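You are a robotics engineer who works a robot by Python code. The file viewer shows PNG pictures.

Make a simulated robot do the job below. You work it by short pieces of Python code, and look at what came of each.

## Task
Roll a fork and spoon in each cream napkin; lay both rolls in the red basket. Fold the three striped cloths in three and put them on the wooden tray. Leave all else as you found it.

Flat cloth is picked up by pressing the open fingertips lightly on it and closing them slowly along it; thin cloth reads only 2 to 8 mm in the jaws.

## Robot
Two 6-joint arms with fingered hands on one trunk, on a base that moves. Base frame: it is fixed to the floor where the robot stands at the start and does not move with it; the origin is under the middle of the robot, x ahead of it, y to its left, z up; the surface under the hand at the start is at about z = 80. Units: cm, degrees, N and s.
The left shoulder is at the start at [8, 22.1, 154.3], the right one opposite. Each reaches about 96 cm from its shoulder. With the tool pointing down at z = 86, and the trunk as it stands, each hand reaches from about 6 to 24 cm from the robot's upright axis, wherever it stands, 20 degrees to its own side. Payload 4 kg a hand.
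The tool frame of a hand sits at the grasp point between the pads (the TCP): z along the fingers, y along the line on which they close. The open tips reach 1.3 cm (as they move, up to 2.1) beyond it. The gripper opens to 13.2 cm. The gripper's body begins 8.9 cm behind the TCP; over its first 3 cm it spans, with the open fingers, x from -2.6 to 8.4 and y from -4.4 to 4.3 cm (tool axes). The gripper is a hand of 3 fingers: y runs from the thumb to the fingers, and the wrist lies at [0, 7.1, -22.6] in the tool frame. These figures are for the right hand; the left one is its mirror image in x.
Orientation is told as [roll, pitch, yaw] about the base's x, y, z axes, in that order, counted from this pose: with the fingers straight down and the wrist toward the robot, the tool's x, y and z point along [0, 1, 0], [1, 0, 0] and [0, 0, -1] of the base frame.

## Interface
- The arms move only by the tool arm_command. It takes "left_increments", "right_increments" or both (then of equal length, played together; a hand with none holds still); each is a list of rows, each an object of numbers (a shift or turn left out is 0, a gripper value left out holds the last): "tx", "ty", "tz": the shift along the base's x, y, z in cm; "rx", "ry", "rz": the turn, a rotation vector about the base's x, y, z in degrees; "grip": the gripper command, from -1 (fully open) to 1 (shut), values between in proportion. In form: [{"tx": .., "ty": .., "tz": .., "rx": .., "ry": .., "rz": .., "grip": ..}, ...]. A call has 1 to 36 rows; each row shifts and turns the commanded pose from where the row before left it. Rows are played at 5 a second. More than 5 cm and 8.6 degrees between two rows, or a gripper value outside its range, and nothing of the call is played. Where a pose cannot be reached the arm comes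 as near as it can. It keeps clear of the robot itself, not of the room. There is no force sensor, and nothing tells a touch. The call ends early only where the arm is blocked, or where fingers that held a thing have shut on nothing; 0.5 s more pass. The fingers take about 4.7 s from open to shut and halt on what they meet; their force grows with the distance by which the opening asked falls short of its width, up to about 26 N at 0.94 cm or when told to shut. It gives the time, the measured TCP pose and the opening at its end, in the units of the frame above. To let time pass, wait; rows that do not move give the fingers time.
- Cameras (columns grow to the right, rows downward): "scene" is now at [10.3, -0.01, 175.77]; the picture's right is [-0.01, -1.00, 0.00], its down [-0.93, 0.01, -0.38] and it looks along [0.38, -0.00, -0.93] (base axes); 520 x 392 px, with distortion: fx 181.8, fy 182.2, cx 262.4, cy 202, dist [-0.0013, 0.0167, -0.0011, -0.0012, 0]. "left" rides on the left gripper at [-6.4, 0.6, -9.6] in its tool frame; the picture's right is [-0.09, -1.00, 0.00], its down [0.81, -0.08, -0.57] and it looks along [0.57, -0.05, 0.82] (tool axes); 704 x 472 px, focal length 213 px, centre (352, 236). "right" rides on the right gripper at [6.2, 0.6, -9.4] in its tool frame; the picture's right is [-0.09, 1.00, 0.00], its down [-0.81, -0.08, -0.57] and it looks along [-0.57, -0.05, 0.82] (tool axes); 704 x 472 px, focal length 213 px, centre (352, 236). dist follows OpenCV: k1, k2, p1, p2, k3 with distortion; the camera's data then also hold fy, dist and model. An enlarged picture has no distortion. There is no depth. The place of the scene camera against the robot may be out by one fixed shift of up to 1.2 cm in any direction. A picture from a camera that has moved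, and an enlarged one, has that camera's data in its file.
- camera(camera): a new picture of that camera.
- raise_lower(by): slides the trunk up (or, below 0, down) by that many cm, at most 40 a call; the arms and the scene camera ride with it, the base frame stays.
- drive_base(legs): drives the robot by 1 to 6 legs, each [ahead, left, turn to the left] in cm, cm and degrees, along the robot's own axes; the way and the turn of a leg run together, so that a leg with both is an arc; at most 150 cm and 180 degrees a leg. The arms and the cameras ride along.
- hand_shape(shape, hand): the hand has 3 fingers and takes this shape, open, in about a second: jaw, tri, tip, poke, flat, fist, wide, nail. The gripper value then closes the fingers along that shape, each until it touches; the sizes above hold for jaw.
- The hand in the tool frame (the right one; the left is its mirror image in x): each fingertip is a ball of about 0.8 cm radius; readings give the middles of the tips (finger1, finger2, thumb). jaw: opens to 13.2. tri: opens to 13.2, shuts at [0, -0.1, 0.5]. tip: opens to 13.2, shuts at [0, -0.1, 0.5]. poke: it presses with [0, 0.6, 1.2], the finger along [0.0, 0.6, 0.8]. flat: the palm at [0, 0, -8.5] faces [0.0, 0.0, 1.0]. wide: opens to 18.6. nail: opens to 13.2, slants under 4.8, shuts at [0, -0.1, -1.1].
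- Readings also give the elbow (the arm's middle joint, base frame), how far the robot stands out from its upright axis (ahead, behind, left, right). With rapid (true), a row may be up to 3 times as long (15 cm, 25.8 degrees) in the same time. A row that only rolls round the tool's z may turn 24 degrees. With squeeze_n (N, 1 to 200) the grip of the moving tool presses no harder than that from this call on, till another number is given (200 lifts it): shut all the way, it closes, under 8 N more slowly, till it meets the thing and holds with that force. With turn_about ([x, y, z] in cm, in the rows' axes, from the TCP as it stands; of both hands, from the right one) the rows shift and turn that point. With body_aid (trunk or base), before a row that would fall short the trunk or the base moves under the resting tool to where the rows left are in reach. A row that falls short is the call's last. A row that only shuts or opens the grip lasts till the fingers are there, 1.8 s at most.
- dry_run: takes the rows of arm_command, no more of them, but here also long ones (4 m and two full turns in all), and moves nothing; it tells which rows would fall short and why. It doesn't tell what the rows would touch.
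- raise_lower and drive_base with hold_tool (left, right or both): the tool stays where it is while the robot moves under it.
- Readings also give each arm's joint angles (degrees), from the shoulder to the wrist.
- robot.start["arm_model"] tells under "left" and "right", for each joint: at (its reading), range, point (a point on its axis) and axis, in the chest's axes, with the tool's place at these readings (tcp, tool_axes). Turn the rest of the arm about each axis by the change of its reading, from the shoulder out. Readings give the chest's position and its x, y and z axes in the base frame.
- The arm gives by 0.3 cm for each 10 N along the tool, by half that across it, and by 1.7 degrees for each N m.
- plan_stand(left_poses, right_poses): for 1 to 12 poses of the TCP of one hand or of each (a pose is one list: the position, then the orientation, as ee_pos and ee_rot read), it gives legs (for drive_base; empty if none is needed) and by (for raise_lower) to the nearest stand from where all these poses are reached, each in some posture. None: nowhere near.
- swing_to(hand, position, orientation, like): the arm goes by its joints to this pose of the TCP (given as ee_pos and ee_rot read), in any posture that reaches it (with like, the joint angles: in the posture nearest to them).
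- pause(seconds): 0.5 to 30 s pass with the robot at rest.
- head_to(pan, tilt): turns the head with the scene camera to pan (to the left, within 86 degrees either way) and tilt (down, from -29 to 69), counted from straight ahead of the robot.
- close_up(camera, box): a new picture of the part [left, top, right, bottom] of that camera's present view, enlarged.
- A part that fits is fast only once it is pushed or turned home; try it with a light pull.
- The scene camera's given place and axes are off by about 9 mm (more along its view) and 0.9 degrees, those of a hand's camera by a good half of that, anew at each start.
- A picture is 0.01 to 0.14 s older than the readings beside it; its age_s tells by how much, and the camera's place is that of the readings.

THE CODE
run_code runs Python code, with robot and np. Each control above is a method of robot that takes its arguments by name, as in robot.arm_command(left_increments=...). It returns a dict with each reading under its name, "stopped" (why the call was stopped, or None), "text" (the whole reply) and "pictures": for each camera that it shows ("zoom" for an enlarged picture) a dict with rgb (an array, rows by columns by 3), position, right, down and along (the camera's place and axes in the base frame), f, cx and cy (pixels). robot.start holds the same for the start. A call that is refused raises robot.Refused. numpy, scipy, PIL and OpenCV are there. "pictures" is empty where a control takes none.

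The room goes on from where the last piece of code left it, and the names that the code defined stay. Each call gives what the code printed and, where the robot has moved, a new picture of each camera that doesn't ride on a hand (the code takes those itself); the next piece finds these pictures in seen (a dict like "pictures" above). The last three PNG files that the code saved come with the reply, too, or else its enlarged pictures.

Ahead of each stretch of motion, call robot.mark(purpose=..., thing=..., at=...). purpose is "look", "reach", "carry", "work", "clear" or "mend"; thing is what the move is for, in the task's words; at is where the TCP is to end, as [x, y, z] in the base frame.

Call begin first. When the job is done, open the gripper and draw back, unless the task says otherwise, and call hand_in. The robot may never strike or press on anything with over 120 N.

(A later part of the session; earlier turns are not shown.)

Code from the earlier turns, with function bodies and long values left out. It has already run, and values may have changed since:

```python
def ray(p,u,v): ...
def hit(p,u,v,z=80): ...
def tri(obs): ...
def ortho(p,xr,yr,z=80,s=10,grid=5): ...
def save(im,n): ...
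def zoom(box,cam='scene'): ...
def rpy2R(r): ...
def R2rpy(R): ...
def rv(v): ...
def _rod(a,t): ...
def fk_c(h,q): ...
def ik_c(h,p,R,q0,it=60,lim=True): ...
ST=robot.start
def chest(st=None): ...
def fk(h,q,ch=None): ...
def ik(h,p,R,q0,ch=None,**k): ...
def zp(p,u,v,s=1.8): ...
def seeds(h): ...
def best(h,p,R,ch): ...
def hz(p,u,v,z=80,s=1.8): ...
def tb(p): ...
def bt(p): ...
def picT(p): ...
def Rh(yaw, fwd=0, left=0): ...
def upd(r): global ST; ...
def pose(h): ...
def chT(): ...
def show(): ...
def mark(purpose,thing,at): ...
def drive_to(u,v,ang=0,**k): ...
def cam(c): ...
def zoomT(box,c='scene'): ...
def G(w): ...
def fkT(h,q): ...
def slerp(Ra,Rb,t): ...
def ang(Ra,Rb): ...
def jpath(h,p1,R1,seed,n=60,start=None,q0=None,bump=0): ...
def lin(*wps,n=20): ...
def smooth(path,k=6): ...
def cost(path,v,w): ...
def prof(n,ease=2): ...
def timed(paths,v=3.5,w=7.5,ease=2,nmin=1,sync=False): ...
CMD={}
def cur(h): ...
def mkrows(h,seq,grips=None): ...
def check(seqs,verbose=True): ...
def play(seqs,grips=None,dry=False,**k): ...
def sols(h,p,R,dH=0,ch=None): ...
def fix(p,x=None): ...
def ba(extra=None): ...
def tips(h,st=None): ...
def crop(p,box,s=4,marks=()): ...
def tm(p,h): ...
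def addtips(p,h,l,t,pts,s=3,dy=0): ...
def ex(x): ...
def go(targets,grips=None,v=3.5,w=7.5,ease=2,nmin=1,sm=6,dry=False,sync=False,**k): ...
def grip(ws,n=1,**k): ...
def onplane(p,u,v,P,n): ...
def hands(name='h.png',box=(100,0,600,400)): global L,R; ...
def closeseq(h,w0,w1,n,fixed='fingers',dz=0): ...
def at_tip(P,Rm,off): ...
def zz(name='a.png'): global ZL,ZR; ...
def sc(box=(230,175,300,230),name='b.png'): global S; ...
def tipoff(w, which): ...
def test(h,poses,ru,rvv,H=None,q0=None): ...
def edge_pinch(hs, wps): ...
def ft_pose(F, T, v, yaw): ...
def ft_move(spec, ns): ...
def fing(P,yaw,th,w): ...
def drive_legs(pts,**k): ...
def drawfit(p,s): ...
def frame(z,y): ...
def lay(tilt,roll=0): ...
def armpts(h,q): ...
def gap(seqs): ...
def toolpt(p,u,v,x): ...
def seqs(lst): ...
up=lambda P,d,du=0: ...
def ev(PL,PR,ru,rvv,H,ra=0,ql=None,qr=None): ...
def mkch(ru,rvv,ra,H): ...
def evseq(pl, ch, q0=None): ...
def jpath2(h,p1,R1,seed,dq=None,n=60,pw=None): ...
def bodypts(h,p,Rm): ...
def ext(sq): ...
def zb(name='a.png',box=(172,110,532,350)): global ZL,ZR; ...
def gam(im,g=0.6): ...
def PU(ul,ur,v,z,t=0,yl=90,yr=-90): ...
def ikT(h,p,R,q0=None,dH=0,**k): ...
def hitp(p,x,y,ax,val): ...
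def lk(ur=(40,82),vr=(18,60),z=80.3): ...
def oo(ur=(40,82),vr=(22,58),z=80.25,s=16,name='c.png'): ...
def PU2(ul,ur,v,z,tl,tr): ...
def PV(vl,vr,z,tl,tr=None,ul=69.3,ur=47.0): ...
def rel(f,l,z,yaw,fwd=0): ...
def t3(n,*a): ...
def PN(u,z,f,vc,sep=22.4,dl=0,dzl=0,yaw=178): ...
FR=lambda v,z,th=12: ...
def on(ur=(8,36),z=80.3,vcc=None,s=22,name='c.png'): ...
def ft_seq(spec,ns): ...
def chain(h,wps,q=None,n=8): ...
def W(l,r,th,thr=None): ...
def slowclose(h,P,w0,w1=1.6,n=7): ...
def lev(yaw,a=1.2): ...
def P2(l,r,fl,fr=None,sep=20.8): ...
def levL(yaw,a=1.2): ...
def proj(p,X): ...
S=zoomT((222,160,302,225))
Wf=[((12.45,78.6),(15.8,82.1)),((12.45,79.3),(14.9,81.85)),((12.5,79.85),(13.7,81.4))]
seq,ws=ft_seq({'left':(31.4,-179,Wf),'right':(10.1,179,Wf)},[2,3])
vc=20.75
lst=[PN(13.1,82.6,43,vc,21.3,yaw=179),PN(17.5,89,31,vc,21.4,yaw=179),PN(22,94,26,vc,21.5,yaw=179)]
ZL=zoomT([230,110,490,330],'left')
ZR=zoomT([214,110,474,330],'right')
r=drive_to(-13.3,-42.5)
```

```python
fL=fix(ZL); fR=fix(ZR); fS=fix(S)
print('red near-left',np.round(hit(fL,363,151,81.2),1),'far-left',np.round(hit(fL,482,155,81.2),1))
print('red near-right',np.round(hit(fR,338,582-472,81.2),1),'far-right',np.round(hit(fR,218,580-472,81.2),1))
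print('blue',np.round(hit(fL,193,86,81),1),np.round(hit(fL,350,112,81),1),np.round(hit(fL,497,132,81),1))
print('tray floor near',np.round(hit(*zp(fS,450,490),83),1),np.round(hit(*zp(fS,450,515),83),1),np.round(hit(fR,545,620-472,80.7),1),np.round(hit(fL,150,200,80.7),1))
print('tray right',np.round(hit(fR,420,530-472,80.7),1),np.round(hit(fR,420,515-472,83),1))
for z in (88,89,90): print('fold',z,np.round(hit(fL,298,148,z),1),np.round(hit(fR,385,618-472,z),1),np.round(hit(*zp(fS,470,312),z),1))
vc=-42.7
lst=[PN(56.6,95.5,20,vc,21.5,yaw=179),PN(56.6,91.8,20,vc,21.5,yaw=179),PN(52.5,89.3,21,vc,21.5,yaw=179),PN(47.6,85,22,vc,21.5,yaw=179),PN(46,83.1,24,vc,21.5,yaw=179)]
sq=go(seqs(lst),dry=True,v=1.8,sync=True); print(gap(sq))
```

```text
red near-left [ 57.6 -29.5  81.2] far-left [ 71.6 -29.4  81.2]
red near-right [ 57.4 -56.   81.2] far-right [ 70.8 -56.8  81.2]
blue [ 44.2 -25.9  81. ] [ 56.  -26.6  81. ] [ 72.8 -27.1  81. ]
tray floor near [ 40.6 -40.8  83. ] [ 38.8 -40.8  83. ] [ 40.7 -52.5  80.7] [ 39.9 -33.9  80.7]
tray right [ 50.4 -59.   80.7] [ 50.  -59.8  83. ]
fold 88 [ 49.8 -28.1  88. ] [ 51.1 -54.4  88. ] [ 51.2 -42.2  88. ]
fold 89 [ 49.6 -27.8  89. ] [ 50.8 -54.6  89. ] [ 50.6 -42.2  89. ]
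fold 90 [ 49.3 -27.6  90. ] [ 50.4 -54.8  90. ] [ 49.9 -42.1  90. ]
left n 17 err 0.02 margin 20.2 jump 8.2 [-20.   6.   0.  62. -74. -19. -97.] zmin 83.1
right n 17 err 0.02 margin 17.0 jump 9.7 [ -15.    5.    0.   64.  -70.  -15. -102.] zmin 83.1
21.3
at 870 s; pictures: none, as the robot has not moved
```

```python
mark('carry','brown striped cloth',[45.5,vc-10.75,83.1])
go(seqs([PN(53.5,98,21,vc,21.5,yaw=179),PN(55.0,93.3,20,vc,21.5,yaw=179)]),v=1.8,sync=True)
sc((230,135,302,200),'a.png'); zb('b.png',(212,90,492,278))
fL=fix(ZL); fR=fix(ZR); fS=fix(S)
```

```text
left at [ 55.06 -32.15  93.37] off [ 0.06 -0.2   0.07] ang 0.2 w 0.0 t 872.2
right at [ 55.05 -53.55  93.37] off [ 0.05 -0.1   0.07] ang 0.4 w 0.0 t 872.2
at 872 s; pictures: scene, a.png, b.png
```

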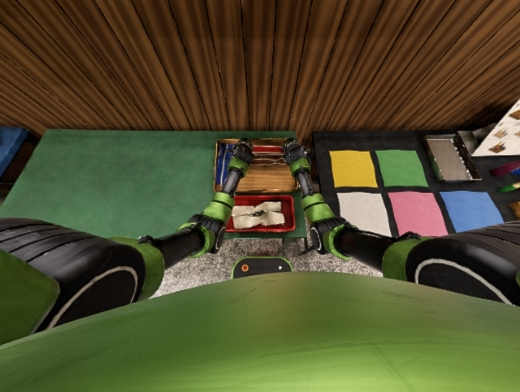

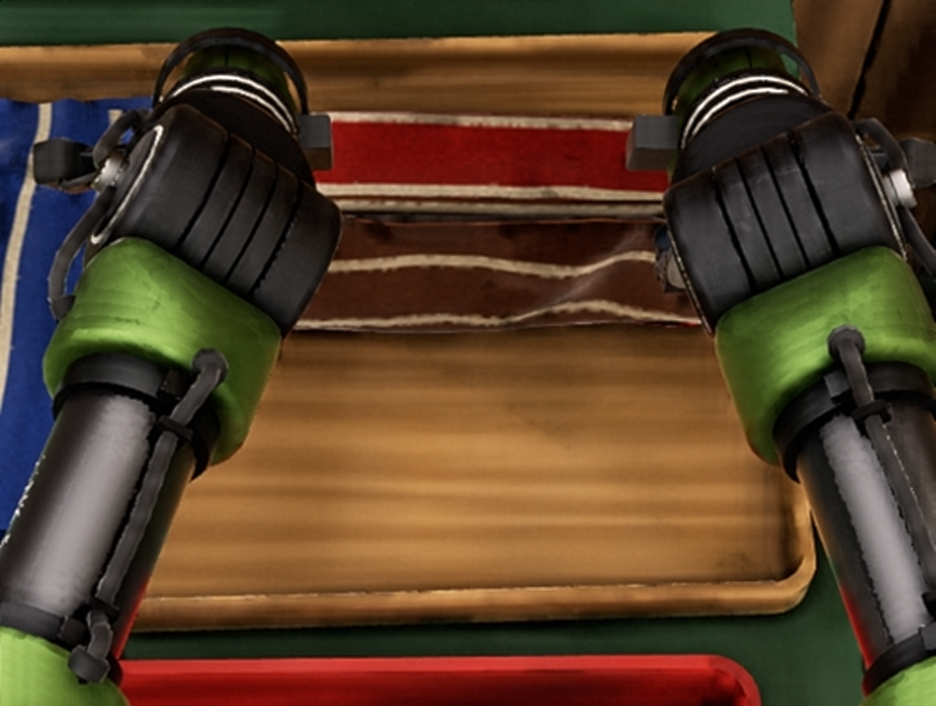

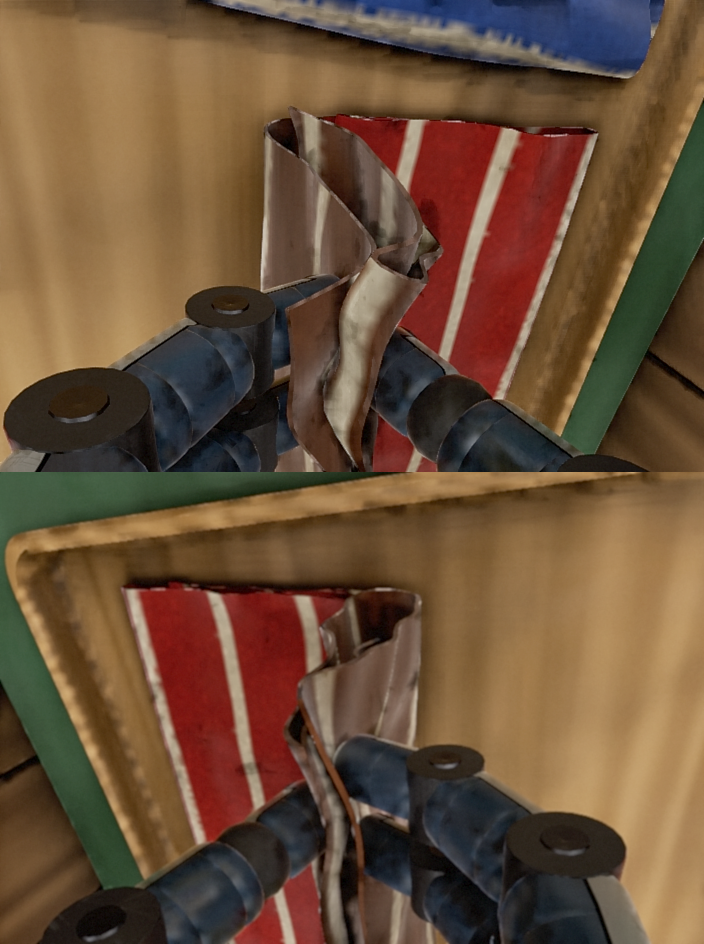

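```python
lst=[PN(53.9,91.6,20,vc,21.5,yaw=179),PN(50.5,88.7,20,vc,21.5,yaw=179),PN(46.8,84.9,20,vc,21.5,yaw=179),PN(45.7,83.3,20,vc,21.5,yaw=179)]
go(seqs(lst),v=1.4,sync=True,sm=3)
sc((230,135,302,200),'a.png'); zb('b.png',(192,90,512,305))
```

```text
left at [ 45.85 -32.2   83.4 ] off [ 0.15 -0.25  0.1 ] ang 0.2 w 0.0 t 875.3
right at [ 45.81 -53.56  83.34] off [ 0.11 -0.11  0.04] ang 0.5 w 0.0 t 875.3
at 875 s; pictures: scene, a.png, b.png
```

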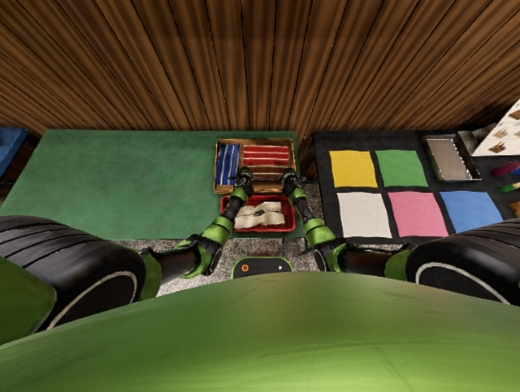

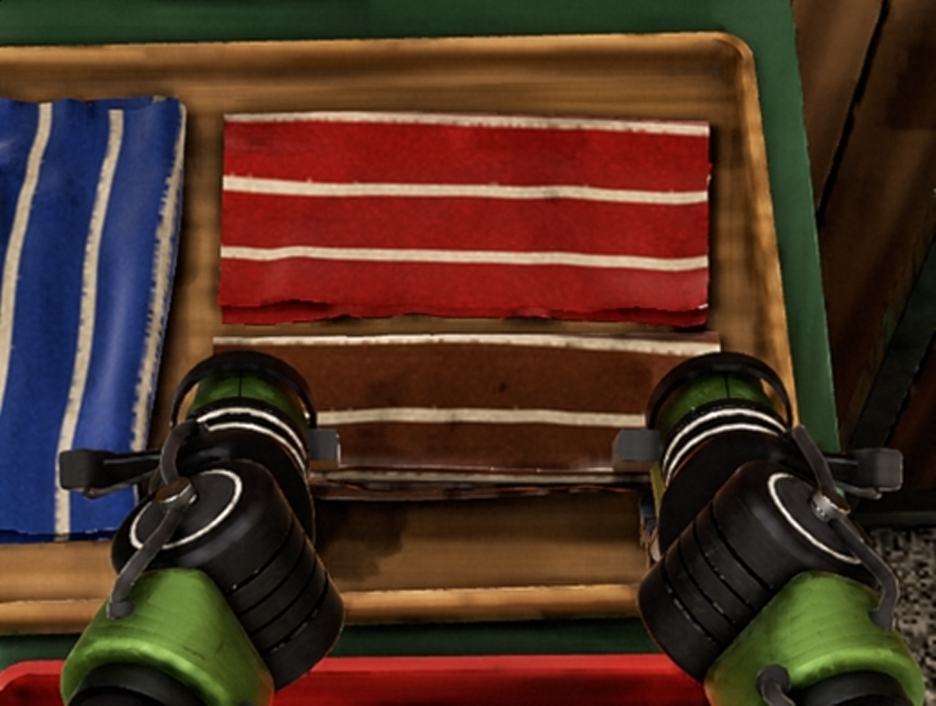

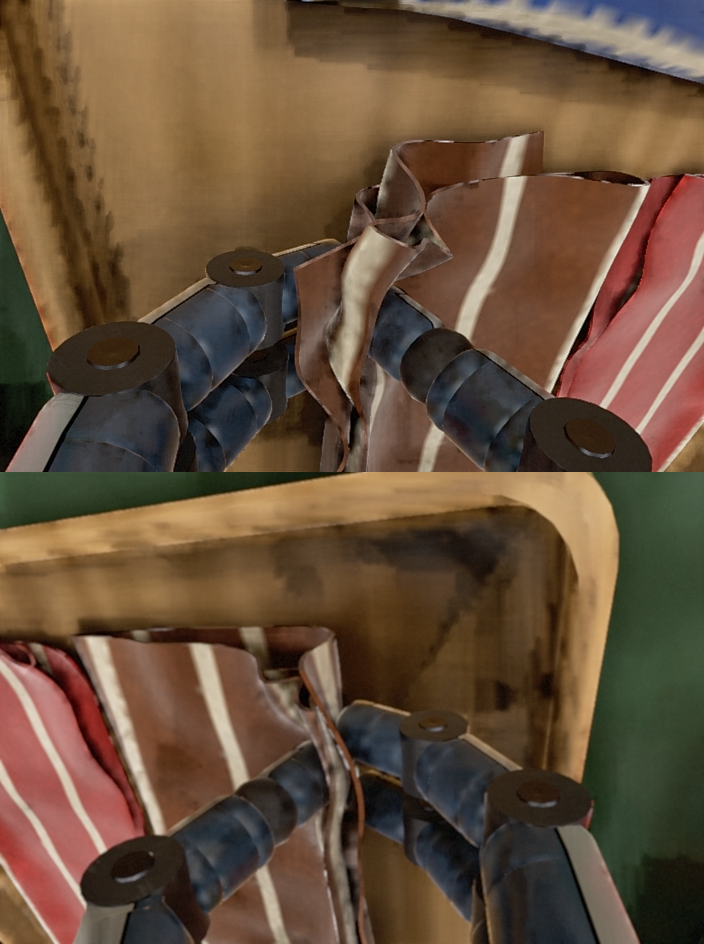

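```python
mark('clear','brown striped cloth',[38,vc-11,98])
lst=[PN(45.1,83.3,22,vc,21.5,yaw=179),PN(44.6,83.5,24,vc,21.5,yaw=179),PN(44.4,84.3,24,vc,21.5,yaw=179),PN(44.0,84.9,24,vc,21.5,yaw=179),PN(43.2,85.6,24,vc,21.5,yaw=179),PN(42.3,86.6,24,vc,21.5,yaw=179),PN(41.5,88.3,23,vc,21.5,yaw=179),PN(41,90.5,22,vc,21.5,yaw=179)]
sq=seqs(lst); print(check(sq))
g=[0,0,1.3,2.0,2.4,2.6,2.6,2.6]
play(sq,{'left':g,'right':g})
sc((230,135,302,200),'a.png'); zb('b.png',(192,60,512,275))
```

```text
left n 8 err 0.01 margin 42.3 jump 8.1 [ -22.   -5.    0.   89.  -43.  -31. -130.] zmin 83.3
right n 8 err 0.01 margin 34.7 jump 8.6 [ -18.   -7.    0.   90.  -37.  -28. -137.] zmin 83.3
True
left at [ 41.04 -32.1   90.54] off [ 0.04 -0.15  0.04] ang 0.1 w 2.55 t 878.3
right at [ 41.04 -53.64  90.49] off [ 0.04 -0.19 -0.01] ang 0.1 w 2.6 t 878.3
at 878 s; pictures: scene, a.png, b.png
```

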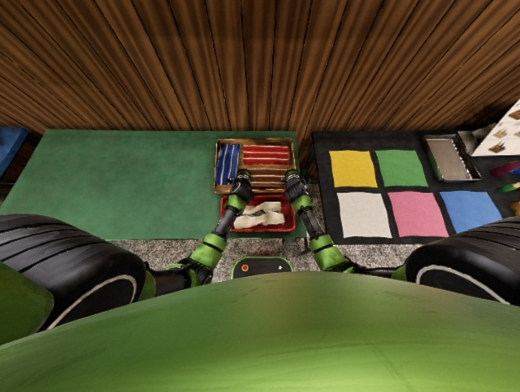

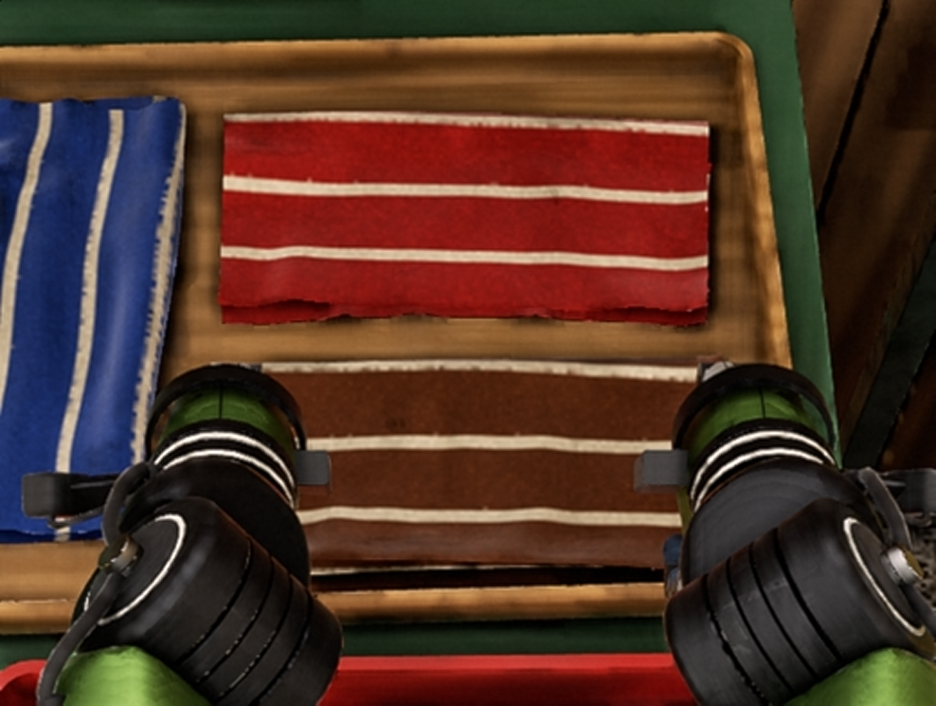

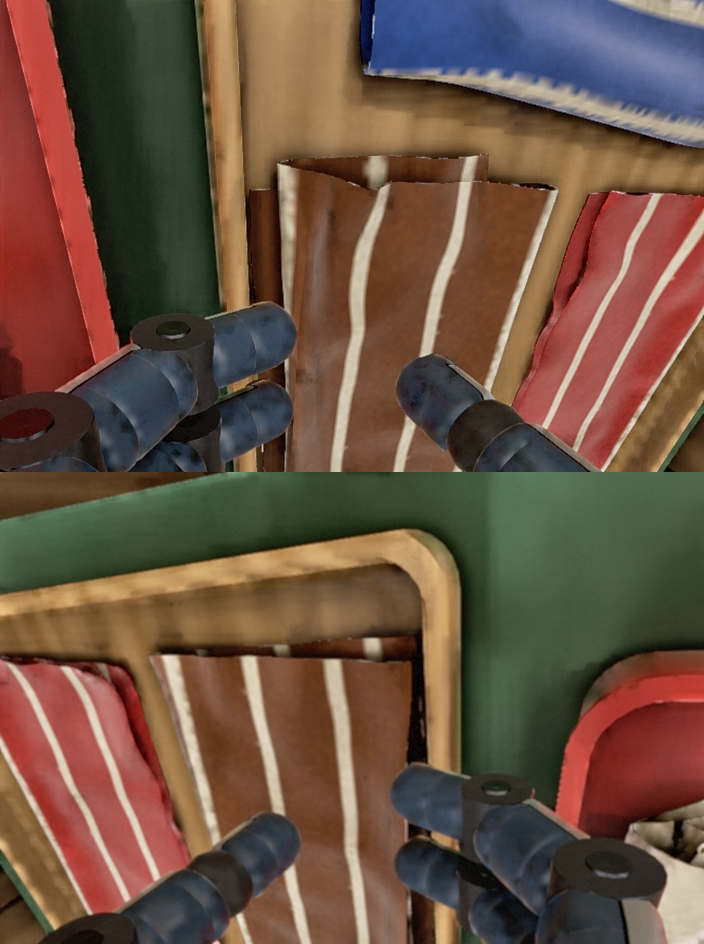

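```python
vc2=-41.2
lst=[PN(38,100,20,vc2,28,yaw=175),PN(28,110,18,vc2,48,yaw=160)]
sq=go(seqs(lst),dry=True,v=3.2,sync=True); print(gap(sq))
mark('clear','brown striped cloth',[28,vc2-24,110])
n=len(sq['left']); g=list(np.linspace(3,9,n))
play(sq,{'left':g,'right':g})
sc((205,128,315,240),'a.png')
sc2=zoomT((210,132,305,198)); o=ortho(fix(sc2),(36,80),(-63,-10),81,17,5); save(gam(o,0.8),'b.png')
sc((220,190,305,238),'c.png')
```

```text
left n 11 err 0.02 margin 7.2 jump 6.7 [  -1.  -25.    0.  140.  -16.  -60. -155.] zmin 91.4
right n 11 err 0.02 margin 7.2 jump 6.2 [  -2.  -25.    0.  140.  -16.  -60. -155.] zmin 91.4
21.8
left at [ 27.91 -17.34 110.13] off [-0.09 -0.14  0.13] ang 0.1 w 9.09 t 881.5
right at [ 27.96 -65.39 109.98] off [-0.04 -0.19 -0.02] ang 0.2 w 9.06 t 881.5
at 882 s; pictures: scene, a.png, c.png
```

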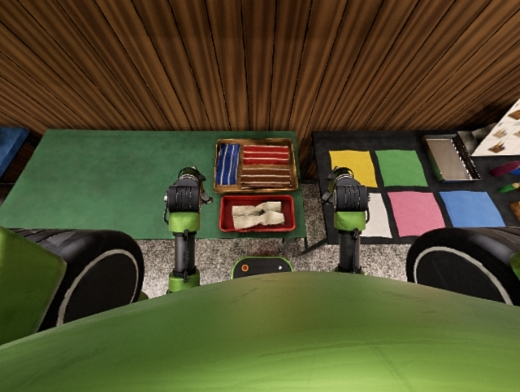

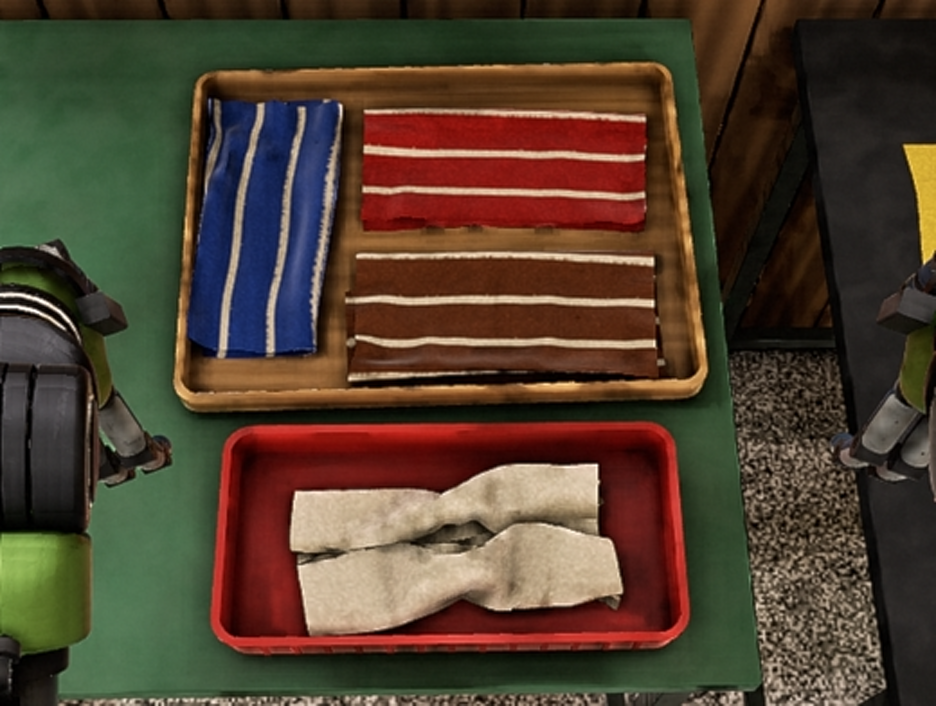

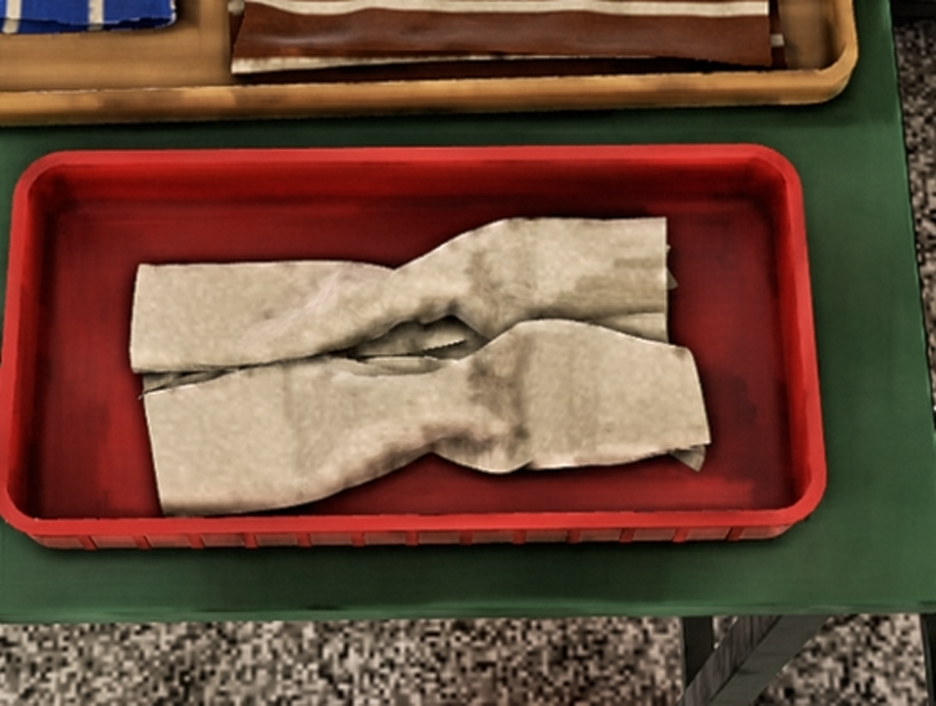

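```python
sc((210,132,305,198),'a.png'); o=ortho(fix(S),(36,80),(-63,-10),81,16,5); save(gam(o,0.8),'ortho_final.png')
hands('hands_final.png',box=(100,0,640,472))
print(ST['t'])
```

```text
881.5
at 882 s; pictures: a.png, hands_final.png
```

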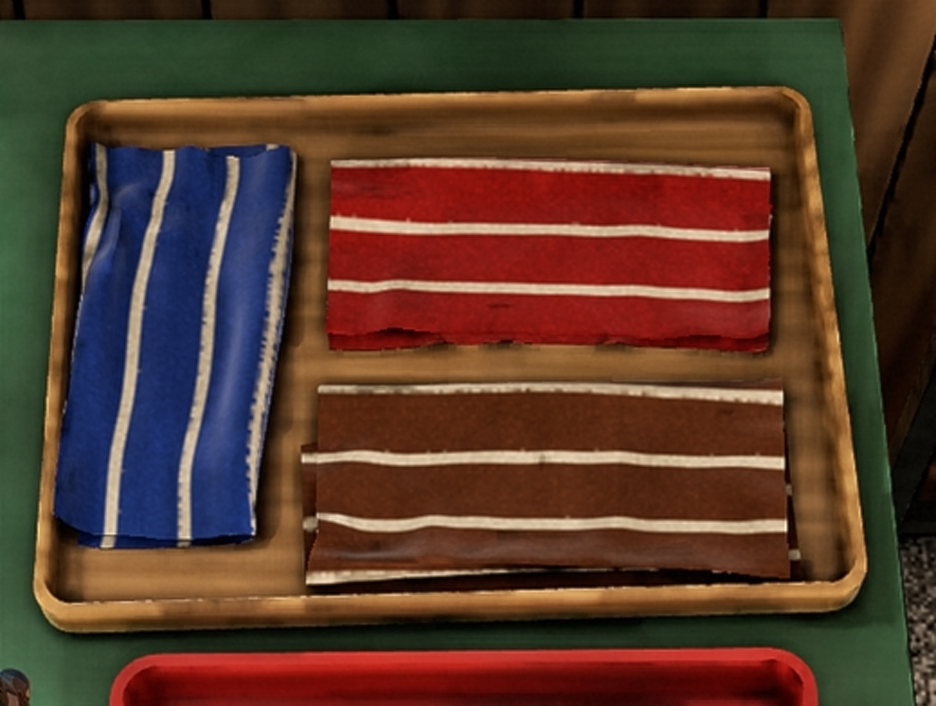

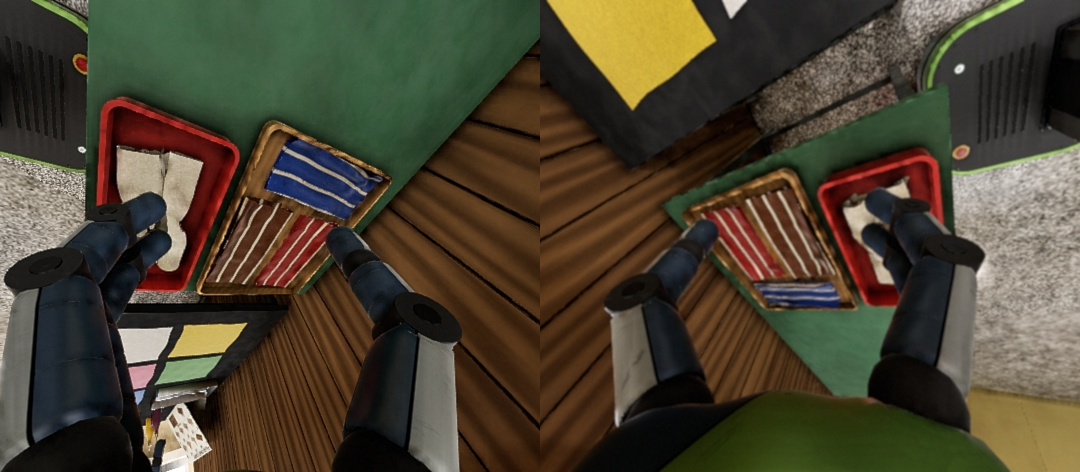

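Request:
hand_in()

```text
Handed in.
```

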